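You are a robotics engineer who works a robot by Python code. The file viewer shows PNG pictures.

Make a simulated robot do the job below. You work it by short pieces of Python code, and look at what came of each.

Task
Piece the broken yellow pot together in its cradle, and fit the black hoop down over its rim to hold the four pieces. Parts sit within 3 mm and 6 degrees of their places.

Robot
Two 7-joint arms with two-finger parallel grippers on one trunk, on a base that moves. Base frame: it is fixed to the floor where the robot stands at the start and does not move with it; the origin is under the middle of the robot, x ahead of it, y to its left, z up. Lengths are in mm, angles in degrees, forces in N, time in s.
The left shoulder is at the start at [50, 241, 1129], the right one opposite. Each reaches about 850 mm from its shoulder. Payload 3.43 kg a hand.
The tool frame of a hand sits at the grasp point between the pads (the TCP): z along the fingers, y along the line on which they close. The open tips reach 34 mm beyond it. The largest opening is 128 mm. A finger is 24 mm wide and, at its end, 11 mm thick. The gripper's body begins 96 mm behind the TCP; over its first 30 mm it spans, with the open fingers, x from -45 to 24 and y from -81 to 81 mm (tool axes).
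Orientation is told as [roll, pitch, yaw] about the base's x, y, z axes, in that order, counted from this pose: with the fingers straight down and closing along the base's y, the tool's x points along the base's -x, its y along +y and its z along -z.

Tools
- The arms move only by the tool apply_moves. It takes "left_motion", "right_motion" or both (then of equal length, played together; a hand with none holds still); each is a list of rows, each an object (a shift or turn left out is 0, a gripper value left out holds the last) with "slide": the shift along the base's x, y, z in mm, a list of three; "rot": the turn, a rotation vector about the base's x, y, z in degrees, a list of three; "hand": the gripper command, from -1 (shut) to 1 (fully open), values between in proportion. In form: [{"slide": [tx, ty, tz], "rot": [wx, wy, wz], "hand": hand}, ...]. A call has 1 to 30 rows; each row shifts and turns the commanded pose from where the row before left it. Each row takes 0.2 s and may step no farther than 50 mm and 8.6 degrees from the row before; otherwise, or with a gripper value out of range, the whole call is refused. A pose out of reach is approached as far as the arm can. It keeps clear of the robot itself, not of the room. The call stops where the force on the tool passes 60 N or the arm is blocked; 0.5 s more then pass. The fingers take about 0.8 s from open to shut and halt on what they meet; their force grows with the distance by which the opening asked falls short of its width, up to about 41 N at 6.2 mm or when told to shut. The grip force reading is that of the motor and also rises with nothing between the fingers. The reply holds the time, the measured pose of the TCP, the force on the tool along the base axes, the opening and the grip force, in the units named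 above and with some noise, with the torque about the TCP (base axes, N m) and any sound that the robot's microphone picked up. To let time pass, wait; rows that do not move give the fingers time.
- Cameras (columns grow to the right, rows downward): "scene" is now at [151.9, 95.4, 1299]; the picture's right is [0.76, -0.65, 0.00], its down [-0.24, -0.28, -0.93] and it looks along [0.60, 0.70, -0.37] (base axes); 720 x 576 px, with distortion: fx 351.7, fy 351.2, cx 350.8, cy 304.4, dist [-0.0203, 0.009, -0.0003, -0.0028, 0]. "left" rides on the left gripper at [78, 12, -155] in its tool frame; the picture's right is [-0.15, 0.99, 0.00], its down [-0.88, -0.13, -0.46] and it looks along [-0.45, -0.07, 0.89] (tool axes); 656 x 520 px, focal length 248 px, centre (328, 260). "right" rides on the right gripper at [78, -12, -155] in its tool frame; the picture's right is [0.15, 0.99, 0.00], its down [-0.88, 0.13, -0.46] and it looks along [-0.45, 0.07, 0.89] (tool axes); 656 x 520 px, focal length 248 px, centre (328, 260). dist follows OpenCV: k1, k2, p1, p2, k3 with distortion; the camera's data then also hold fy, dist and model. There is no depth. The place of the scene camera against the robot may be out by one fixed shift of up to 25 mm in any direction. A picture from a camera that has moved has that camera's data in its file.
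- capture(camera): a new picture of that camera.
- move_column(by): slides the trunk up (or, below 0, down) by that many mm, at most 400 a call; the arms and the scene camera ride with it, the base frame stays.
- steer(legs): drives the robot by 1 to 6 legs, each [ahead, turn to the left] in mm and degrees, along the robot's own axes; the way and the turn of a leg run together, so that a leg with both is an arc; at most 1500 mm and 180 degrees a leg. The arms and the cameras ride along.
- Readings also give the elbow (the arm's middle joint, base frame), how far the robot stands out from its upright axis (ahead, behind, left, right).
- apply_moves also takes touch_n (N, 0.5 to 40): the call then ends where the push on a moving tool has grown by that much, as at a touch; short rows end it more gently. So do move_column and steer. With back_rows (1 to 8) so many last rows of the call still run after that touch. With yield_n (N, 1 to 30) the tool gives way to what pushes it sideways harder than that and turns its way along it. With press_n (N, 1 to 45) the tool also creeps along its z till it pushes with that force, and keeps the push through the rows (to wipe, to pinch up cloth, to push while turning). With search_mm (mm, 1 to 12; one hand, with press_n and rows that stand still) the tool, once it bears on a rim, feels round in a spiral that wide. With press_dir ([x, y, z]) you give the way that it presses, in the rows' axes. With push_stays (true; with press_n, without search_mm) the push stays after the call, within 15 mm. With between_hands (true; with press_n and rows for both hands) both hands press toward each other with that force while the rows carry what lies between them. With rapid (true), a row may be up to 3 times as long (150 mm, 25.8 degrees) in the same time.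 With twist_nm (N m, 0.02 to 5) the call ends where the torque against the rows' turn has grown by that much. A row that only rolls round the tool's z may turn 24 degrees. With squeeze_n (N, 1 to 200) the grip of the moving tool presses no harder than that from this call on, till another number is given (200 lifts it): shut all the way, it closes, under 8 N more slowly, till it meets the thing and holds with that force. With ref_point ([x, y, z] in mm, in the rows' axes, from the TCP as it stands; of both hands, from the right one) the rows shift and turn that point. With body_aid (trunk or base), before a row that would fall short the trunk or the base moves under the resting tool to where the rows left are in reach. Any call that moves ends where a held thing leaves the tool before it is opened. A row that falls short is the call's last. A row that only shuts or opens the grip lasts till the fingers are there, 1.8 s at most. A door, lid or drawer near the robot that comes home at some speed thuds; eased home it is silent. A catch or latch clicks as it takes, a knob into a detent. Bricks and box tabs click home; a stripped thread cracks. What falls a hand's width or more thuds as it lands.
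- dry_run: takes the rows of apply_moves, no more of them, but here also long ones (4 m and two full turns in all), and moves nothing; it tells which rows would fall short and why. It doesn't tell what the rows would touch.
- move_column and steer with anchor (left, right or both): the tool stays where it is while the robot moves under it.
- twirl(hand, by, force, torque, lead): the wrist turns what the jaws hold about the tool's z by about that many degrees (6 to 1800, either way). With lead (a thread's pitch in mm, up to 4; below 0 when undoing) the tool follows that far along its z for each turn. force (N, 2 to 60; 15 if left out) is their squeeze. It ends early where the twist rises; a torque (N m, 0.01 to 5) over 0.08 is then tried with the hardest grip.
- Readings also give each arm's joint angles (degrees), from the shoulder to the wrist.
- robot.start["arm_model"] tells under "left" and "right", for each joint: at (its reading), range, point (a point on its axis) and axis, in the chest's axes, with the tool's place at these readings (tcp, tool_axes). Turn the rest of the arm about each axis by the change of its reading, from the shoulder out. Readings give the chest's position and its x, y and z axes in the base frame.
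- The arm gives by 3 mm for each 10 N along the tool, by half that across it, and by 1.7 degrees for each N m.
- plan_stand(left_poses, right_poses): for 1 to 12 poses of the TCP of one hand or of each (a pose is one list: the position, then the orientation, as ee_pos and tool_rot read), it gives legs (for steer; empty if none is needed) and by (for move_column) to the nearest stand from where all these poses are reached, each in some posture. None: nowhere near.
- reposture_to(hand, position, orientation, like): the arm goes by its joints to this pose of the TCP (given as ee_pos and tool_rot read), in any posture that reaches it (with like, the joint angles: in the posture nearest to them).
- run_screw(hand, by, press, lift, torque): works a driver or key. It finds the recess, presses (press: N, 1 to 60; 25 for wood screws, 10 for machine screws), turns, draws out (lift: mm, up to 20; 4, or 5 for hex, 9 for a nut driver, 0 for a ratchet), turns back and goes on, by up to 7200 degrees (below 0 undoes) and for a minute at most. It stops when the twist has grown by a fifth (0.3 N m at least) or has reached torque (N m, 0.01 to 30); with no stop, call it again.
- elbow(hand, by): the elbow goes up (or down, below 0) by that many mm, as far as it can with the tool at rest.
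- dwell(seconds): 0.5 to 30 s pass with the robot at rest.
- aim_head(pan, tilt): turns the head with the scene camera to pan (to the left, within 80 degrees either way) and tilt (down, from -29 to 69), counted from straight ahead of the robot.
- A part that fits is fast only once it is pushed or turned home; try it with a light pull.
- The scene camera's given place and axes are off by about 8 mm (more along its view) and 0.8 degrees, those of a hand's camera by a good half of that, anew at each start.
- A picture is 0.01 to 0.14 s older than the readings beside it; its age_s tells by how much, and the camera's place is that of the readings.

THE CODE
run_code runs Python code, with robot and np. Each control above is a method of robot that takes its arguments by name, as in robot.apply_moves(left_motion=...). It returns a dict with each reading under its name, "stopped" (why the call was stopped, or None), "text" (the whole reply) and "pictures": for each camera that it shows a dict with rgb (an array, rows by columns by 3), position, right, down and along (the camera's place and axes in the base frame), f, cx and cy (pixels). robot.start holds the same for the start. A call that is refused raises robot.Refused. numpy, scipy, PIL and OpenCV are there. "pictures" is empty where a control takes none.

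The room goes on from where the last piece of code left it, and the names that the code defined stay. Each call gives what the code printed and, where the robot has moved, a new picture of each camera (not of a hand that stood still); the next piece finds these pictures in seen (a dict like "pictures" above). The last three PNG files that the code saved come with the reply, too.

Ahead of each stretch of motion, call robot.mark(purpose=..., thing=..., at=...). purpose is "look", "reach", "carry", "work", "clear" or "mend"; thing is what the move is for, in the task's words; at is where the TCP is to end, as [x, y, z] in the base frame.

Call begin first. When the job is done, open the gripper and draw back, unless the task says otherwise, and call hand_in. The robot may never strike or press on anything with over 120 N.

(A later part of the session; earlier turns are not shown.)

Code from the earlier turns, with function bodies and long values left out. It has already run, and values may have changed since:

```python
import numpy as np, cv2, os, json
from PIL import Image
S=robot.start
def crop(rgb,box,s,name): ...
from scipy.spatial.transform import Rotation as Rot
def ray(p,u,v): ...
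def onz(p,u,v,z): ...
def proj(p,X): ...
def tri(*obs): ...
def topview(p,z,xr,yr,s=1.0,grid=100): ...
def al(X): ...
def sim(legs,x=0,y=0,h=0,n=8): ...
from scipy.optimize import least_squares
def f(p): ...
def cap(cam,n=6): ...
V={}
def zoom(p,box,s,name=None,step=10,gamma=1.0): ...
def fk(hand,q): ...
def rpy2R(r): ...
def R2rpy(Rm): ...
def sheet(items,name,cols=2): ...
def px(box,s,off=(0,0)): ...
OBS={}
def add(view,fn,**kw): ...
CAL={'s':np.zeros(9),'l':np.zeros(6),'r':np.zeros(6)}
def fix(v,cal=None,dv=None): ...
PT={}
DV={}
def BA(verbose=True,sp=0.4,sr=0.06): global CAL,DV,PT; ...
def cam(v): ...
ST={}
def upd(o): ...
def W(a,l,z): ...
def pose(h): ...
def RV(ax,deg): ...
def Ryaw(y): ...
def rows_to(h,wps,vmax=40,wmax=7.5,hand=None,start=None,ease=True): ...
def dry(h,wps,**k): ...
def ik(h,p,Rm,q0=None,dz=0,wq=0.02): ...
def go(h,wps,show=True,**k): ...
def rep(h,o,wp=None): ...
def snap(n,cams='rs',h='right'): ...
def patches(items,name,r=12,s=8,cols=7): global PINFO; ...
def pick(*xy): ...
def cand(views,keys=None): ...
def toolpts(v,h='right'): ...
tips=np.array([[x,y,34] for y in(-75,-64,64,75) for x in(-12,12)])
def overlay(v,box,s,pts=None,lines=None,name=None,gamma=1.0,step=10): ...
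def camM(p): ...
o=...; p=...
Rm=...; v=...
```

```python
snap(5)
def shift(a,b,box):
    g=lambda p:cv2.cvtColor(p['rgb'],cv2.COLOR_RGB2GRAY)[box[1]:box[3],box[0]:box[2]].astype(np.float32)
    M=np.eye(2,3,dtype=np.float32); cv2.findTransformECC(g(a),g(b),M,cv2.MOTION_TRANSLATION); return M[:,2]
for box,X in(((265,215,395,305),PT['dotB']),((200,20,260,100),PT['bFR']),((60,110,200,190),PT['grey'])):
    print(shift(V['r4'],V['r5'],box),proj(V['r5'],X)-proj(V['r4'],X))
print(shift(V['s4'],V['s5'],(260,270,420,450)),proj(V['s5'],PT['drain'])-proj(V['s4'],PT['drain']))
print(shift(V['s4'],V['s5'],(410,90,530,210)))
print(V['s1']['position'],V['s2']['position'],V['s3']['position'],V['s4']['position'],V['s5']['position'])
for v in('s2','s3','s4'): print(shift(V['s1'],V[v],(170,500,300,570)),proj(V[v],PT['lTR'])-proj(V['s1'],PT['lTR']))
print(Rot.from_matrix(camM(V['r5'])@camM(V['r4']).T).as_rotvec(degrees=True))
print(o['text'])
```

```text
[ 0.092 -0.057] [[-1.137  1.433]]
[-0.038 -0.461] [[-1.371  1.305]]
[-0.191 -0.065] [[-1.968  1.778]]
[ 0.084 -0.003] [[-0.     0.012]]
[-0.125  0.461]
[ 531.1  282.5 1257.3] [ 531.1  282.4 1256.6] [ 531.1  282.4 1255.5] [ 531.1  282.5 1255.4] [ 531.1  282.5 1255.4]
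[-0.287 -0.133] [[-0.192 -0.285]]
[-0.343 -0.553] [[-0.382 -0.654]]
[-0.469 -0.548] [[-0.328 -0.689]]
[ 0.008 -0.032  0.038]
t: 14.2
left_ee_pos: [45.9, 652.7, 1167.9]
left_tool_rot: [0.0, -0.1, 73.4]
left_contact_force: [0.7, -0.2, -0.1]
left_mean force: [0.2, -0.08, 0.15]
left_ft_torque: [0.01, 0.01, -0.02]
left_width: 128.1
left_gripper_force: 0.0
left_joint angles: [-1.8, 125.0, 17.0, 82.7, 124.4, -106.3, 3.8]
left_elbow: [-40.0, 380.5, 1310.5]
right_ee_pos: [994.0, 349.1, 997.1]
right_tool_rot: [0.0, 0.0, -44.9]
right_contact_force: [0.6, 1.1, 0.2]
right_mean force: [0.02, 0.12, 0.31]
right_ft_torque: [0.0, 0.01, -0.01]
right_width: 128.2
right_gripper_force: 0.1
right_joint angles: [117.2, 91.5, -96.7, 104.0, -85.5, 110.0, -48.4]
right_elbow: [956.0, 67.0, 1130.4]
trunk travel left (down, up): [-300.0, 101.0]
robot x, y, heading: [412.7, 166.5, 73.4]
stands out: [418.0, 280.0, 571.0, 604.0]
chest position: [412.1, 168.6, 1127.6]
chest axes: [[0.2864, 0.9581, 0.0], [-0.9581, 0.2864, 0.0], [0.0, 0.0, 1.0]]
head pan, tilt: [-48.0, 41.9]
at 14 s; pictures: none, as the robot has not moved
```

```python
def nrm(M): U,_,Wt=np.linalg.svd(M); return U@Wt
MNT={'r':(np.array([77.5,-12,-155.6]),nrm(np.array([[0.146,0.989,0],[-0.881,0.130,-0.455],[-0.450,0.066,0.890]]).T)),
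     'l':(np.array([77.5,12,-155.6]),nrm(np.array([[-0.146,0.989,0],[-0.881,-0.130,-0.455],[-0.450,-0.066,0.890]]).T))}
V['r0']['st']=V['l0']['st']=V['s0']['st']={k:v for k,v in S.items() if k!='pictures'}
st1={'right_ee_pos':[469.5,467.8,1199.7],'right_tool_rot':[0,0.1,73.5],'left_ee_pos':[45.9,652.7,1167.9],'left_tool_rot':[0,-0.1,73.4]}
V['r1']['st']=V['l1']['st']=V['s1']['st']=st1
def tie(v):
    if v[0]=='s': return
    p,Rm=toolpts(v,'right' if v[0]=='r' else 'left'); t,M=MNT[v[0]]
    V[v].setdefault('given',{k:V[v][k] for k in('position','right','down','along')})
    M=Rm@M; V[v].update(position=p+Rm@t,right=M[:,0],down=M[:,1],along=M[:,2])
for v in V: tie(v)
def snap(n,cams='rs'):
    for c in cams:
        v=c+str(n); V[v]=cap({'r':'right','s':'scene','l':'left'}[c],5); V[v]['st']=dict(ST); tie(v)
BA(False)
TIP={'r':[((12,-64.1,34),(250.2,219.5)),((-12,-64.1,34),(250.0,246.5)),((12,64.1,34),(409.5,241.3)),((-12,64.1,34),(401.3,265.2))]}
def tipproj(c,X,cal=None):
    cc=(cal or CAL)[c]; t,M=MNT[c]; pos=t+M@cc[:3]; M=M@Rot.from_rotvec(np.radians(cc[3:6])).as_matrix()
    return proj({'position':pos,'right':M[:,0],'down':M[:,1],'along':M[:,2],'f':248.3,'cx':328,'cy':260},X)
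for X,uv in TIP['r']: print(tipproj('r',np.array(X))[0]-uv)
zoom(V['l1'],(222,228,262,278),12,'a.png',step=5,gamma=0.7);zoom(V['l0'],(395,205,435,255),12,'b.png',step=5,gamma=0.7)
```

```text
cost 51.59448518967433 136
s [-10.573  -0.795 -10.511  -0.021  -0.248   0.025   2.629   3.294   9.454] +- [1.779 4.431 3.301 0.165 0.154 0.125 1.126 1.611 5.44 ]
l [ 1.756  1.963  4.536 -0.008 -0.004 -0.009] +- [1.94  2.031 1.847 0.208 0.18  0.14 ]
r [-3.693 -4.195 -1.764 -0.324  0.411  0.299] +- [1.07  1.278 1.664 0.126 0.109 0.112]
s0 [0.119 0.177]
s0 [-1.945  0.721]
[3.138 0.025]
[3.107 0.474]
[ 0.53  -0.629]
[0.619 0.651]
at 14 s; pictures: a.png, b.png
```

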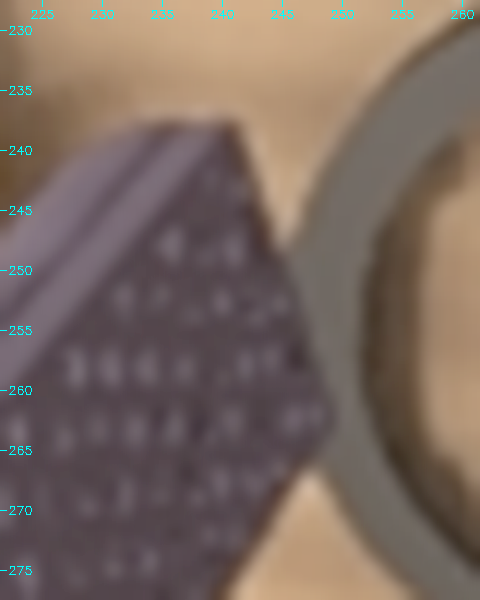

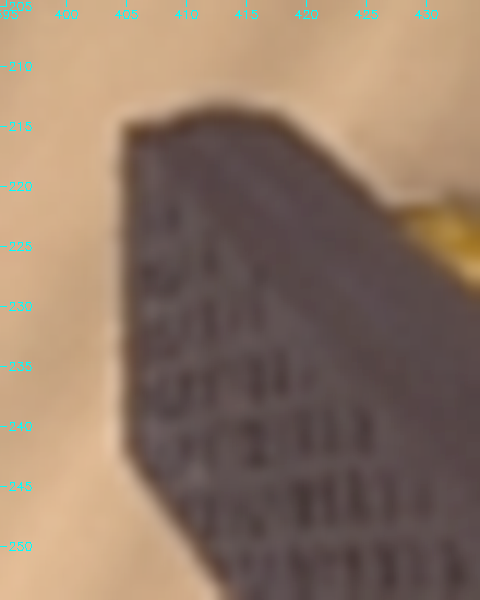

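```python
TIP['l']=[((12,-64.05,34),(241.0,237.5)),((-12,-64.05,34),(249.7,262.3)),((12,64.05,34),(404.8,214.8)),((-12,64.05,34),(404.8,242))]
STIP=[('s3','right',(12,64.1,34),(338.7,270.6)),('s3','right',(-12,64.1,34),(352,263.3)),('s4','right',(12,64.1,34),(423.7,237.5)),('s4','right',(-12,64.1,34),(436,234.3)),
      ('s0','left',(12,64,34),(256.5,294.2)),('s0','left',(-12,64,34),(272.6,291))]
for v in('s3','s4'):
    for k in('bFL','bFR','brass','bBL','rimLi','rimRo','lTR','lBR','dotD'):
        u,w=OBS[k]['s1']; d=shift(V['s1'],V[v],(int(u)-7,int(w)-7,int(u)+8,int(w)+8)); OBS[k][v]=(u+d[0],w+d[1])
FG=np.zeros(3)
def BA(verbose=True,sp=0.5,sr=0.07):
    global CAL,PT,DV,FG
    names=[k for k in OBS if len(OBS[k])>=2]
    views=sorted({v for k in names for v in OBS[k]}|{e[0] for e in STIP})
    X0=[tri(*[(fix(v),*uv) for v,uv in OBS[k].items()])[0] for k in names]
    x0=np.r_[CAL['s'],CAL['l'],CAL['r'],FG,np.zeros(6*len(views)),np.ravel(X0)]
    pri=np.r_[6,6,9,.6,.6,.6,12,12,12,[3.5]*3,[.35]*3,[3.5]*3,[.35]*3,0.5,0.7,1.2,np.concatenate([([sp]*3+[sr]*3 if v[0]!='s' else [.3]*3+[.03]*3) if v[1:]!='0' else [1.0]*3+[0.1]*3 for v in views])]
    n0=len(pri)
    byv={v:([i for i,k in enumerate(names) if v in OBS[k]],np.array([OBS[k][v] for k in names if v in OBS[k]]).reshape(-1,2)) for v in views}
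    def un(x): return {'s':x[:9],'l':x[9:15],'r':x[15:21]},x[21:24],{v:x[24+6*i:30+6*i] for i,v in enumerate(views)},x[n0:].reshape(-1,3)
    def tipres(cal,fg,cams):
        r=[]
        for c in TIP:
            X=np.array([t[0] for t in TIP[c]],float); X=X+np.sign(X)*fg
            r.append(((tipproj(c,X,cal)-np.array([t[1] for t in TIP[c]]))/0.4).ravel())
        for v,h,X,uv in STIP:
            p,Rm=toolpts(v,h); X=np.array(X,float); X=X+np.sign(X)*fg
            r.append((proj(cams[v],p+Rm@X)[0]-uv)/0.6)
        return r
    def res(x):
        cal,fg,dv,X=un(x); r=[x[:n0]/pri]; cams={v:fix(v,cal,dv[v]) for v in views}
        for v in views:
            idx,uv=byv[v]
            if idx: r.append(((proj(cams[v],X[idx])-uv)/0.4).ravel())
        return np.concatenate(r+tipres(cal,fg,cams))
    s=least_squares(res,x0,loss='soft_l1',f_scale=2.0,x_scale='jac')
    CAL,FG,DV,X=un(s.x); PT=dict(zip(names,X))
    cov=np.linalg.inv(s.jac.T@s.jac); sd=np.sqrt(np.diag(cov))
    print('cost',s.cost,len(s.fun)-len(x0),'finger',FG); 
    for k,sl in(('s',slice(0,9)),('l',slice(9,15)),('r',slice(15,21))): print(k,CAL[k].round(2),'+-',sd[sl].round(2))
    for i,k in enumerate(names):
        e={v:round(float(np.linalg.norm(proj(cam(v),PT[k])[0]-uv)),1) for v,uv in OBS[k].items()}
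        if verbose is True or (verbose and k in verbose) or max(e.values())>1.1: print(k,PT[k].round(1),al(PT[k]).round(1),sd[n0+3*i:n0+3*i+3].round(1),e)
    print(np.concatenate(tipres(CAL,FG,{v:cam(v) for v in views})).round(1))
BA(True)
for v in DV: print(v,DV[v].round(2))
```

```text
Traceback (most recent call last):
  File "code20", line 7, in <module>
    u,w=OBS[k]['s1']; d=shift(V['s1'],V[v],(int(u)-7,int(w)-7,int(u)+8,int(w)+8)); OBS[k][v]=(u+d[0],w+d[1])
                        ~~~~~^^^^^^^^^^^^^^^^^^^^^^^^^^^^^^^^^^^^^^^^^^^^^^^^^^^^
  File "code18", line 5, in shift
    M=np.eye(2,3,dtype=np.float32); cv2.findTransformECC(g(a),g(b),M,cv2.MOTION_TRANSLATION); return M[:,2]
                                    ~~~~~~~~~~~~~~~~~~~~^^^^^^^^^^^^^^^^^^^^^^^^^^^^^^^^^^^^
cv2.error: OpenCV(4.12.0) /io/opencv/modules/video/src/ecc.cpp:589: error: (-7:Iterations do not converge) The algorithm stopped before its convergence. The correlation is going to be minimized. Images may be uncorrelated or non-overlapped in function 'findTransformECC'
at 14 s; pictures: none, as the robot has not moved
```

```python
for k in OBS:
    for v in('s3','s4'): OBS[k].pop(v,None)
for v in('s3','s4'):
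    for k in('bFL','brass','rimLi','lTR','lBR','screw'):
        u,w=OBS[k]['s1']
        try:
            d=shift(V['s1'],V[v],(int(u)-9,int(w)-9,int(u)+10,int(w)+10))
            if np.abs(d).max()<1.3: OBS[k][v]=(u+d[0],w+d[1])
        except Exception as e: print(v,k,'fail')
FG=np.zeros(3)
def BA(verbose=True,sp=0.5,sr=0.07):
    global CAL,PT,DV,FG
    names=[k for k in OBS if len(OBS[k])>=2]
    views=sorted({v for k in names for v in OBS[k]}|{e[0] for e in STIP})
    X0=[tri(*[(fix(v),*uv) for v,uv in OBS[k].items()])[0] for k in names]
    x0=np.r_[CAL['s'],CAL['l'],CAL['r'],FG,np.zeros(6*len(views)),np.ravel(X0)]
    pri=np.r_[6,6,9,.6,.6,.6,12,12,12,[3.5]*3,[.35]*3,[3.5]*3,[.35]*3,0.5,0.7,1.2,np.concatenate([([sp]*3+[sr]*3 if v[0]!='s' else [.3]*3+[.03]*3) if v[1:]!='0' else [1.0]*3+[0.1]*3 for v in views])]
    n0=len(pri)
    byv={v:([i for i,k in enumerate(names) if v in OBS[k]],np.array([OBS[k][v] for k in names if v in OBS[k]]).reshape(-1,2)) for v in views}
    def un(x): return {'s':x[:9],'l':x[9:15],'r':x[15:21]},x[21:24],{v:x[24+6*i:30+6*i] for i,v in enumerate(views)},x[n0:].reshape(-1,3)
    def tipres(cal,fg,cams):
        r=[]
        for c in TIP:
            X=np.array([t[0] for t in TIP[c]],float); X=X+np.sign(X)*fg
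            r.append(((tipproj(c,X,cal)-np.array([t[1] for t in TIP[c]]))/0.4).ravel())
        for v,h,X,uv in STIP:
            p,Rm=toolpts(v,h); X=np.array(X,float); X=X+np.sign(X)*fg
            r.append((proj(cams[v],p+Rm@X)[0]-uv)/0.6)
        return r
    def res(x):
        cal,fg,dv,X=un(x); r=[x[:n0]/pri]; cams={v:fix(v,cal,dv[v]) for v in views}
        for v in views:
            idx,uv=byv[v]
            if idx: r.append(((proj(cams[v],X[idx])-uv)/0.4).ravel())
        return np.concatenate(r+tipres(cal,fg,cams))
    s=least_squares(res,x0,loss='soft_l1',f_scale=2.0,x_scale='jac')
    CAL,FG,DV,X=un(s.x); PT=dict(zip(names,X))
    cov=np.linalg.inv(s.jac.T@s.jac); sd=np.sqrt(np.diag(cov))
    print('cost',s.cost,len(s.fun)-len(x0),'finger',FG); 
    for k,sl in(('s',slice(0,9)),('l',slice(9,15)),('r',slice(15,21))): print(k,CAL[k].round(2),'+-',sd[sl].round(2))
    for i,k in enumerate(names):
        e={v:round(float(np.linalg.norm(proj(cam(v),PT[k])[0]-uv)),1) for v,uv in OBS[k].items()}
        if verbose is True or (verbose and k in verbose) or max(e.values())>1.1: print(k,PT[k].round(1),al(PT[k]).round(1),sd[n0+3*i:n0+3*i+3].round(1),e)
    print(np.concatenate(tipres(CAL,FG,{v:cam(v) for v in views})).round(1))
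BA(True)
for v in DV: print(v,DV[v].round(2))
```

```text
cost 61.330755421869796 180 finger [-0.402  0.821 -0.348]
s [-11.22  -1.04 -11.41  -0.01  -0.26  -0.02   2.67   3.     8.93] +- [1.63 5.1  3.54 0.14 0.14 0.09 1.03 1.7  6.08]
l [ 3.01 -0.54  4.24 -0.17  0.03 -0.11] +- [0.55 0.77 1.31 0.16 0.13 0.1 ]
r [-2.09 -3.81 -1.53 -0.29  0.38  0.22] +- [0.43 0.68 1.22 0.11 0.1  0.07]
rimLo [765.2 510.7 968.7] [ 841.9 -371. ] [0.6 0.6 1.5] {'s1': 0.7, 'r1': 0.9, 's0': 0.5, 'r3': 0.7, 'r2': 0.2}
rimLi [769.9 501.6 968.8] [ 836.7 -379.8] [0.7 0.5 1.5] {'s1': 0.2, 'r1': 0.2, 'r3': 0.1, 'r2': 0.1}
rimRo [860.1 434.9 967.8] [ 828.9 -491.8] [1.1 0.5 1.7] {'s1': 0.2, 'r1': 0.4, 's0': 0.6, 'r3': 0.6}
rimRi [850.1 437.  968.9] [ 825.3 -482.2] [1.  0.5 1.7] {'s1': 0.5, 'r1': 0.5, 's0': 0.5, 'r3': 0.3}
bFL [680.6 427.3 852.9] [ 726.1 -344.4] [0.6 0.5 1.5] {'s1': 0.4, 'r1': 0.6, 'l0': 0.3, 's0': 0.4, 'r3': 0.1, 'r2': 0.7, 's3': 0.4, 's4': 0.3}
bFR [823.  336.4 852.1] [ 726.  -513.4] [0.6 0.5 1.5] {'s1': 0.6, 'r1': 0.8, 's0': 0.2, 'r3': 0.7, 'r4': 0.4}
brass [739.6 315.6 854. ] [ 663.6 -454.2] [0.6 0.4 1.6] {'s1': 0.1, 'r1': 0.0, 's0': 0.5, 'r2': 0.4, 'r3': 0.4, 's3': 0.1, 's4': 0.2}
screw [744.3 371.2 845.7] [ 712.9 -428.3] [0.8 0.5 1.8] {'s1': 0.2, 'r1': 0.4, 's0': 0.3, 'r2': 0.1, 's3': 0.2, 's4': 0.1}
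drain [796.7 452.7 863.4] [ 809.9 -428.7] [0.8 0.5 1.9] {'s1': 0.2, 'r1': 0.1, 'r3': 0.1, 'r2': 0.2}
dotD [1090.3  431.8  887. ] [ 950.  -687.5] [1.7 0.7 2. ] {'s1': 0.2, 'r1': 0.1, 's0': 0.3, 'r4': 0.1}
grey [835.5 249.  940. ] [ 658.9 -570.9] [1.4 0.5 1.9] {'s1': 0.2, 'r1': 0.2, 's0': 0.1}
dotC [1039.7  337.8  883.9] [ 843.5 -695.3] [1.2 0.6 1.8] {'s1': 0.1, 's0': 0.3, 'r4': 0.1}
dotB [1028.   289.8  909.2] [ 796.8 -711.3] [1.  0.6 1.7] {'s1': 0.2, 's0': 0.1, 'r4': 0.2}
dotA [978.1 204.2 902.4] [ 697.7 -715.2] [2.6 0.7 2.3] {'s1': 0.0, 's0': 0.1}
rFR [454.2 501.6 853.7] [ 667.1 -113.5] [0.6 0.6 1.5] {'l0': 0.2, 'r1': 0.3, 'l1': 0.3, 'r0': 0.2, 's0': 0.8, 'r2': 0.1}
rFL [265.6 621.7 854. ] [667. 110.] [0.7 0.8 1.7] {'l0': 0.2, 'r1': 0.2, 'l1': 0.3, 's0': 0.2}
rBR [491.3 559.9 855. ] [ 736.2 -113.5] [0.7 0.7 1.6] {'r1': 0.2, 'l1': 0.2, 'r0': 0.4, 's0': 0.6, 'r2': 0.3}
rscrew [334.3 563.3 843.9] [654.7  20.7] [0.7 0.8 1.7] {'l0': 0.4, 'r1': 0.5, 'l1': 0.3, 'r0': 0.3, 's0': 0.7}
cs1 [313.4 609.5 964.7] [682.4  63.2] [0.7 0.7 1.5] {'l0': 0.1, 'l1': 0.1, 's0': 0.3}
cs2 [334.  641.8 964.8] [720.7  63.1] [0.8 0.8 1.6] {'l0': 0.5, 'l1': 0.4, 's0': 0.3}
caph [409.2 717.8 863.1] [825.2  40.5] [0.8 1.2 1.9] {'l0': 0.3, 'r1': 0.2, 'r2': 0.2}
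lTL [534.2 488.7 843.4] [ 699.2 -187.9] [0.6 0.6 1.8] {'s1': 0.1, 'l0': 0.2, 'r1': 0.1, 'r2': 0.2}
lTR [610.8 439.6 842.7] [ 699. -279.] [0.6 0.6 1.9] {'s1': 0.2, 'l0': 0.7, 'r1': 0.4, 'r2': 0.5, 's3': 0.1, 's4': 0.2}
lBR [596.5 417.3 843. ] [ 672.4 -278.9] [0.6 0.5 1.8] {'s1': 0.2, 'l0': 0.2, 'r1': 0.5, 'r2': 0.1, 's3': 0.1, 's4': 0.1}
lBL [520.2 466.4 843.2] [ 672.9 -188.2] [0.6 0.6 1.8] {'s1': 0.2, 'l0': 0.4, 'r1': 0.4, 'r2': 0.1}
bBL [771.4 569.4 853.2] [ 894.7 -344.6] [0.8 0.9 1.8] {'s0': 0.1, 's1': 0.4, 'r3': 0.1, 'r2': 0.4}
[ 0.2  0.1  0.4 -0.8 -0.4 -0.3  0.4  1.   0.5 -0.7 -0.4  0.6 -0.1 -0.6  0.2  0.4  0.2 -0.6 -1.2 -0.4  0.7 -0.2  0.4  1.1  2.2  0.3 -1.  -0.2]
l0 [ 0.26 -0.68 -0.57 -0.   -0.   -0.03]
l1 [ 0.01  0.21  0.09  0.01 -0.02  0.02]
r0 [ 0.06  0.33  0.57  0.09 -0.01 -0.01]
r1 [ 0.02  0.08  0.36  0.03 -0.   -0.08]
r2 [ 0.33 -0.36 -0.36 -0.05 -0.03  0.12]
r3 [-0.02 -0.32 -0.29 -0.02  0.01  0.01]
r4 [-0.18  0.35  0.26  0.03  0.02 -0.03]
s0 [-0.13  0.06 -0.47  0.03  0.01  0.12]
s1 [-0.    0.01  0.04 -0.01 -0.   -0.  ]
s3 [-0.03  0.06  0.04  0.   -0.    0.01]
s4 [ 0.04 -0.06 -0.03 -0.    0.   -0.01]
at 14 s; pictures: none, as the robot has not moved
```

```python
from scipy.ndimage import map_coordinates, gaussian_filter
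def samp(img,uv): return np.stack([map_coordinates(img[...,c].astype(float),[uv[...,1],uv[...,0]],order=3,mode='nearest') for c in range(3)],-1)
def edge_find(v,X,X2,rng=2.0):
    c=cam(v); a=proj(c,X); b=proj(c,X2); t=b-a; t/=np.linalg.norm(t,axis=1)[:,None]; n=np.stack([-t[:,1],t[:,0]],1)
    ss=np.arange(-rng-.5,rng+.51,0.1); prof=0
    for k in(-1,0,1): prof=prof+samp(c['rgb'],a[:,None]+k*t[:,None]+ss[None,:,None]*n[:,None])/3
    g=np.linalg.norm(prof[:,10:]-prof[:,:-10],axis=2); i=g.argmax(1); off=ss[5:-5][i]
    ok=(i>0)&(i<g.shape[1]-1)&(g.max(1)>6)
    return a+off[:,None]*n,n,ok
def circ(c,z,r,az): az=np.radians(az); return np.stack([c[0]+r*np.cos(az),c[1]+r*np.sin(az),np.full(len(az),z)],1)
def fitcirc(x0,spec,fixc=False,rng=2.0):
    x=np.array(x0,float)
    for it in range(4):
        D=[]
        for v,a0,a1 in spec:
            az=np.arange(a0,a1,3.); q,n,ok=edge_find(v,circ(x,x[2],x[3],az),circ(x,x[2],x[3],az+1),rng if it<2 else 1.2); D.append((cam(v),az[ok],q[ok],n[ok]))
        def f(y): return np.concatenate([((proj(c,circ(y,y[2],y[3],az))-q)*n).sum(1) for c,az,q,n in D]+[(y[:2]-x0[:2])*(100 if fixc else 0.01)])
        s=least_squares(f,x,loss='soft_l1',f_scale=0.3); x=s.x
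    return x.round(2),np.std(s.fun).round(2),len(s.fun)
c0=[796.7,452.7]
print('rim out',fitcirc(c0+[968.6,66],[('r3',-12,105),('s4',-10,115),('r1',-10,115),('s0',0,100)]))
print('rim in',fitcirc(c0+[968.6,56],[('r3',-12,115),('s4',-10,115),('r1',-10,115),('s0',0,100)]))
print('floor',fitcirc(c0+[863,37],[('r3',-60,150),('r2',-50,90),('s4',-10,80)]))
for z in (905,910,915,920):
    print(z,[np.linalg.norm(onz(cam(v),*uv,z)[:2]-c0).round(1) for v,uv in (('r3',(371,103.3)),('r3',(313.7,165)),('s1',(335,371.7)),('r2',(270,244.4)),('r3',(371,86.5)),('s1',(335,379.7)),('r2',(270,234.3)))])
```

```text
rim out (array([797.61, 453.59, 968.15,  65.53]), np.float64(0.18), 141)
rim in (array([797.15, 453.19, 968.72,  55.35]), np.float64(0.14), 163)
floor (array([797.1 , 452.83, 861.66,  37.51]), np.float64(0.21), 149)
905 [np.float64(54.7), np.float64(53.6), np.float64(40.4), np.float64(45.7), np.float64(67.8), np.float64(53.0), np.float64(59.1)]
910 [np.float64(54.3), np.float64(53.3), np.float64(44.2), np.float64(47.8), np.float64(67.2), np.float64(56.6), np.float64(61.0)]
915 [np.float64(53.9), np.float64(53.1), np.float64(48.0), np.float64(49.9), np.float64(66.6), np.float64(60.2), np.float64(62.9)]
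920 [np.float64(53.5), np.float64(52.9), np.float64(51.8), np.float64(52.0), np.float64(65.9), np.float64(63.9), np.float64(64.8)]
at 14 s; pictures: none, as the robot has not moved
```

```python
PC=np.array([797.2,453.1]); ZR=968.5
print('ring in',fitcirc(list(PC)+[921,53],[('r3',125,320),('s4',150,330),('r2',120,250),('r1',150,320)]))
print('ring out',fitcirc(list(PC)+[921,65.5],[('r3',260,320),('s4',150,335),('r2',140,240),('r1',250,330)]))
def rin(h): return 55.4-(55.4-37.5)/(968.5-861.7)*(-h)   # h = z - ZR (negative)
def potP(th,h,r): th=np.radians(th); return np.stack([r*np.cos(th),r*np.sin(th),h+0*r],-1)
def unwrap(v,T,rf,thr,hr,s=6,R_=55.,gamma=1.0,grid=True):
    th=np.arange(thr[0],thr[1],np.degrees(1/s/R_)); h=np.arange(hr[1],hr[0],-1/s)
    TH,H=np.meshgrid(th,h); X=potP(TH,H,rf(H)).reshape(-1,3)@T[0].T+T[1]
    uv=proj(cam(v),X).astype(np.float32)
    im=cv2.remap(np.ascontiguousarray(V[v]['rgb']),uv[:,0].reshape(TH.shape),uv[:,1].reshape(TH.shape),cv2.INTER_CUBIC)
    if gamma!=1: im=(255*(im/255.)**gamma).astype(np.uint8)
    if grid:
        for t in range(int(np.ceil(thr[0]/10))*10,int(thr[1]),10):
            c=int(np.radians(t-thr[0])*R_*s)
            cv2.putText(im,str(t),(c-12,12),0,0.35,(0,255,255),1)
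            for hh in range(int(np.ceil(hr[0]/10))*10,int(hr[1]),10): cv2.drawMarker(im,(c,int((hr[1]-hh)*s)),(0,255,255),0,3)
        for hh in range(int(np.ceil(hr[0]/10))*10,int(hr[1]),10): cv2.putText(im,str(hh),(2,int((hr[1]-hh)*s)+4),0,0.35,(0,255,255),1)
        cv2.putText(im,v,(40,40),0,0.8,(0,255,0),2)
    return im
TP=(np.eye(3),np.r_[PC,ZR])
Image.fromarray(np.vstack([np.hstack([unwrap(v,TP,rin,(-90,20),(-115,8),5,gamma=.8) for v in('s4','r1','r2')]),np.hstack([unwrap(v,TP,rin,(70,180),(-115,8),5,gamma=.8) for v in('s4','r3','r2')])])).save('a.png')
ro=lambda h:rin(h)+7
Image.fromarray(np.vstack([unwrap(v,TP,ro,(100,360),(-120,-40),5,gamma=.8) for v in('s0','r3')])).save('b.png')
zoom(V['s0'],(435,315,510,395),14,'c.png',gamma=.8,step=5)
```

```text
ring in (array([797.31, 453.26, 921.67,  53.8 ]), np.float64(0.27), 224)
ring out (array([797.96, 453.25, 920.46,  66.09]), np.float64(0.21), 141)
at 14 s; pictures: a.png, b.png, c.png
```

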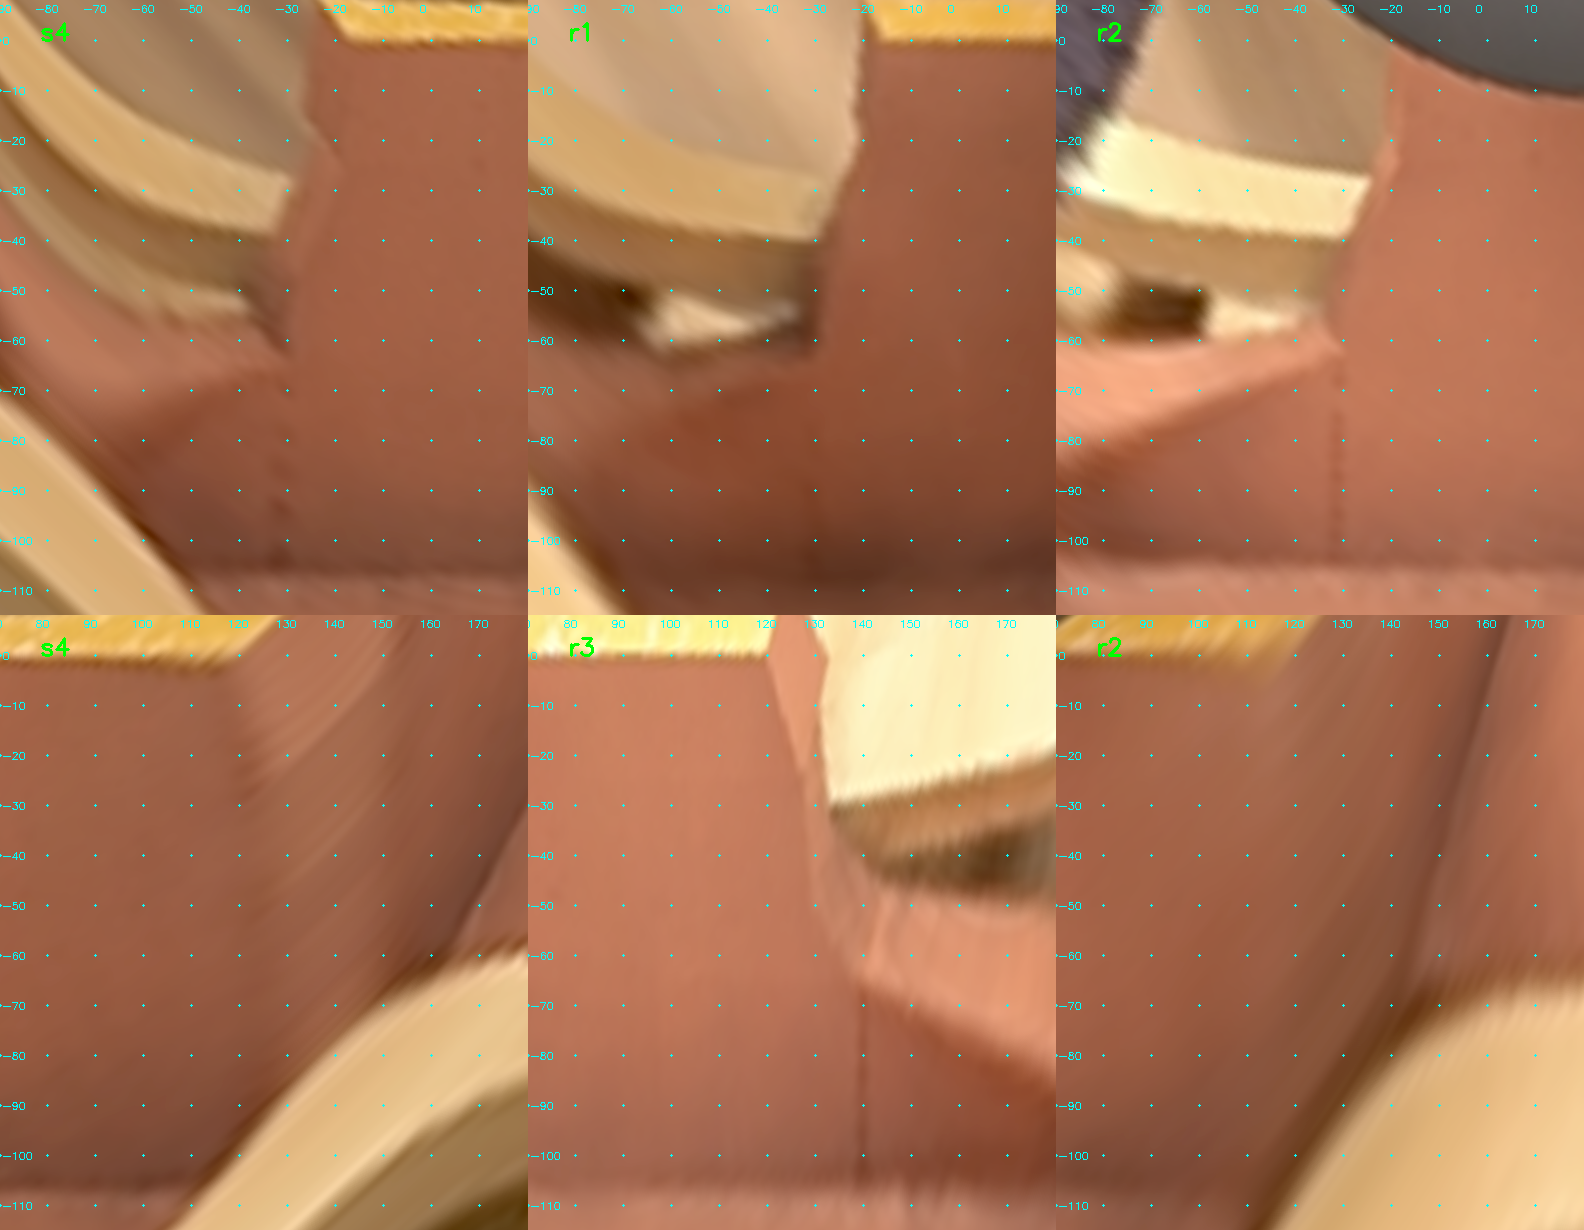

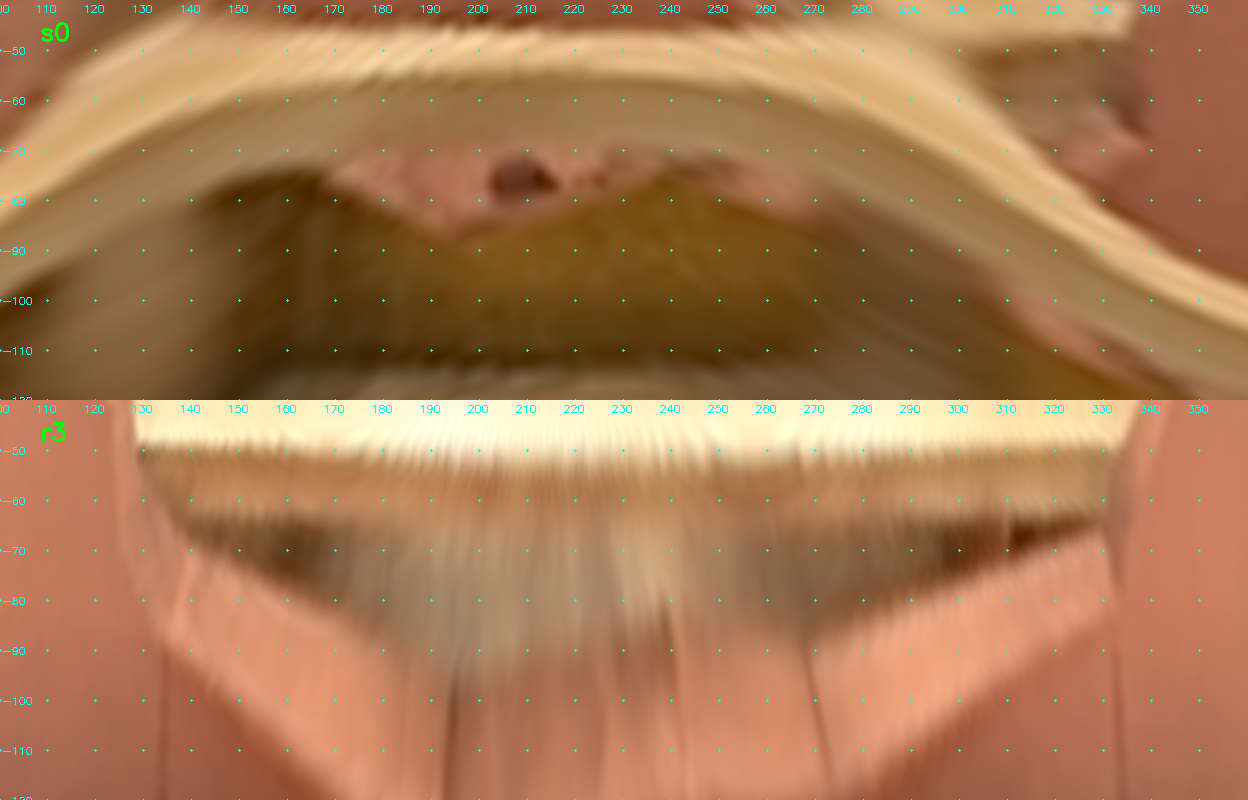

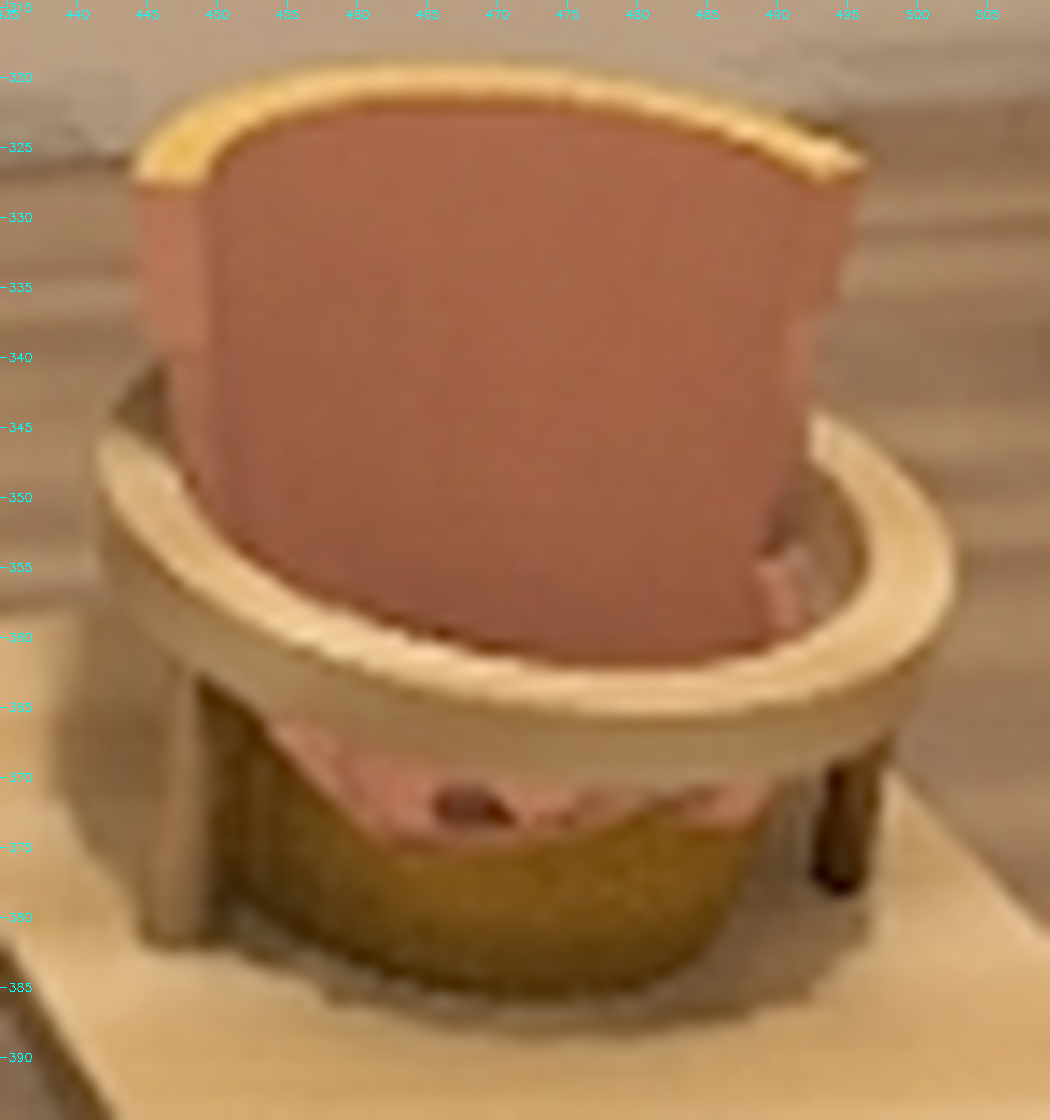

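```python
sheet([('s5',(505,283,575,353),10,5),('s0',(595,345,655,400),11,5),('r5',(205,245,270,312),10,5),('r2',(15,270,115,340),7,10)],'a.png')
sheet([('s1',(463,255,513,323),10,5),('s0',(568,330,610,375),15,5),('r5',(268,236,340,308),10,5),('r3',(205,295,405,350),4,10)],'b.png')
sheet([('s3',(425,243,487,295),11,5),('s0',(543,320,590,360),14,5),('r5',(324,225,390,298),10,5),('s1',(425,243,487,295),11,5)],'c.png')
```

```text
at 14 s; pictures: a.png, b.png, c.png
```

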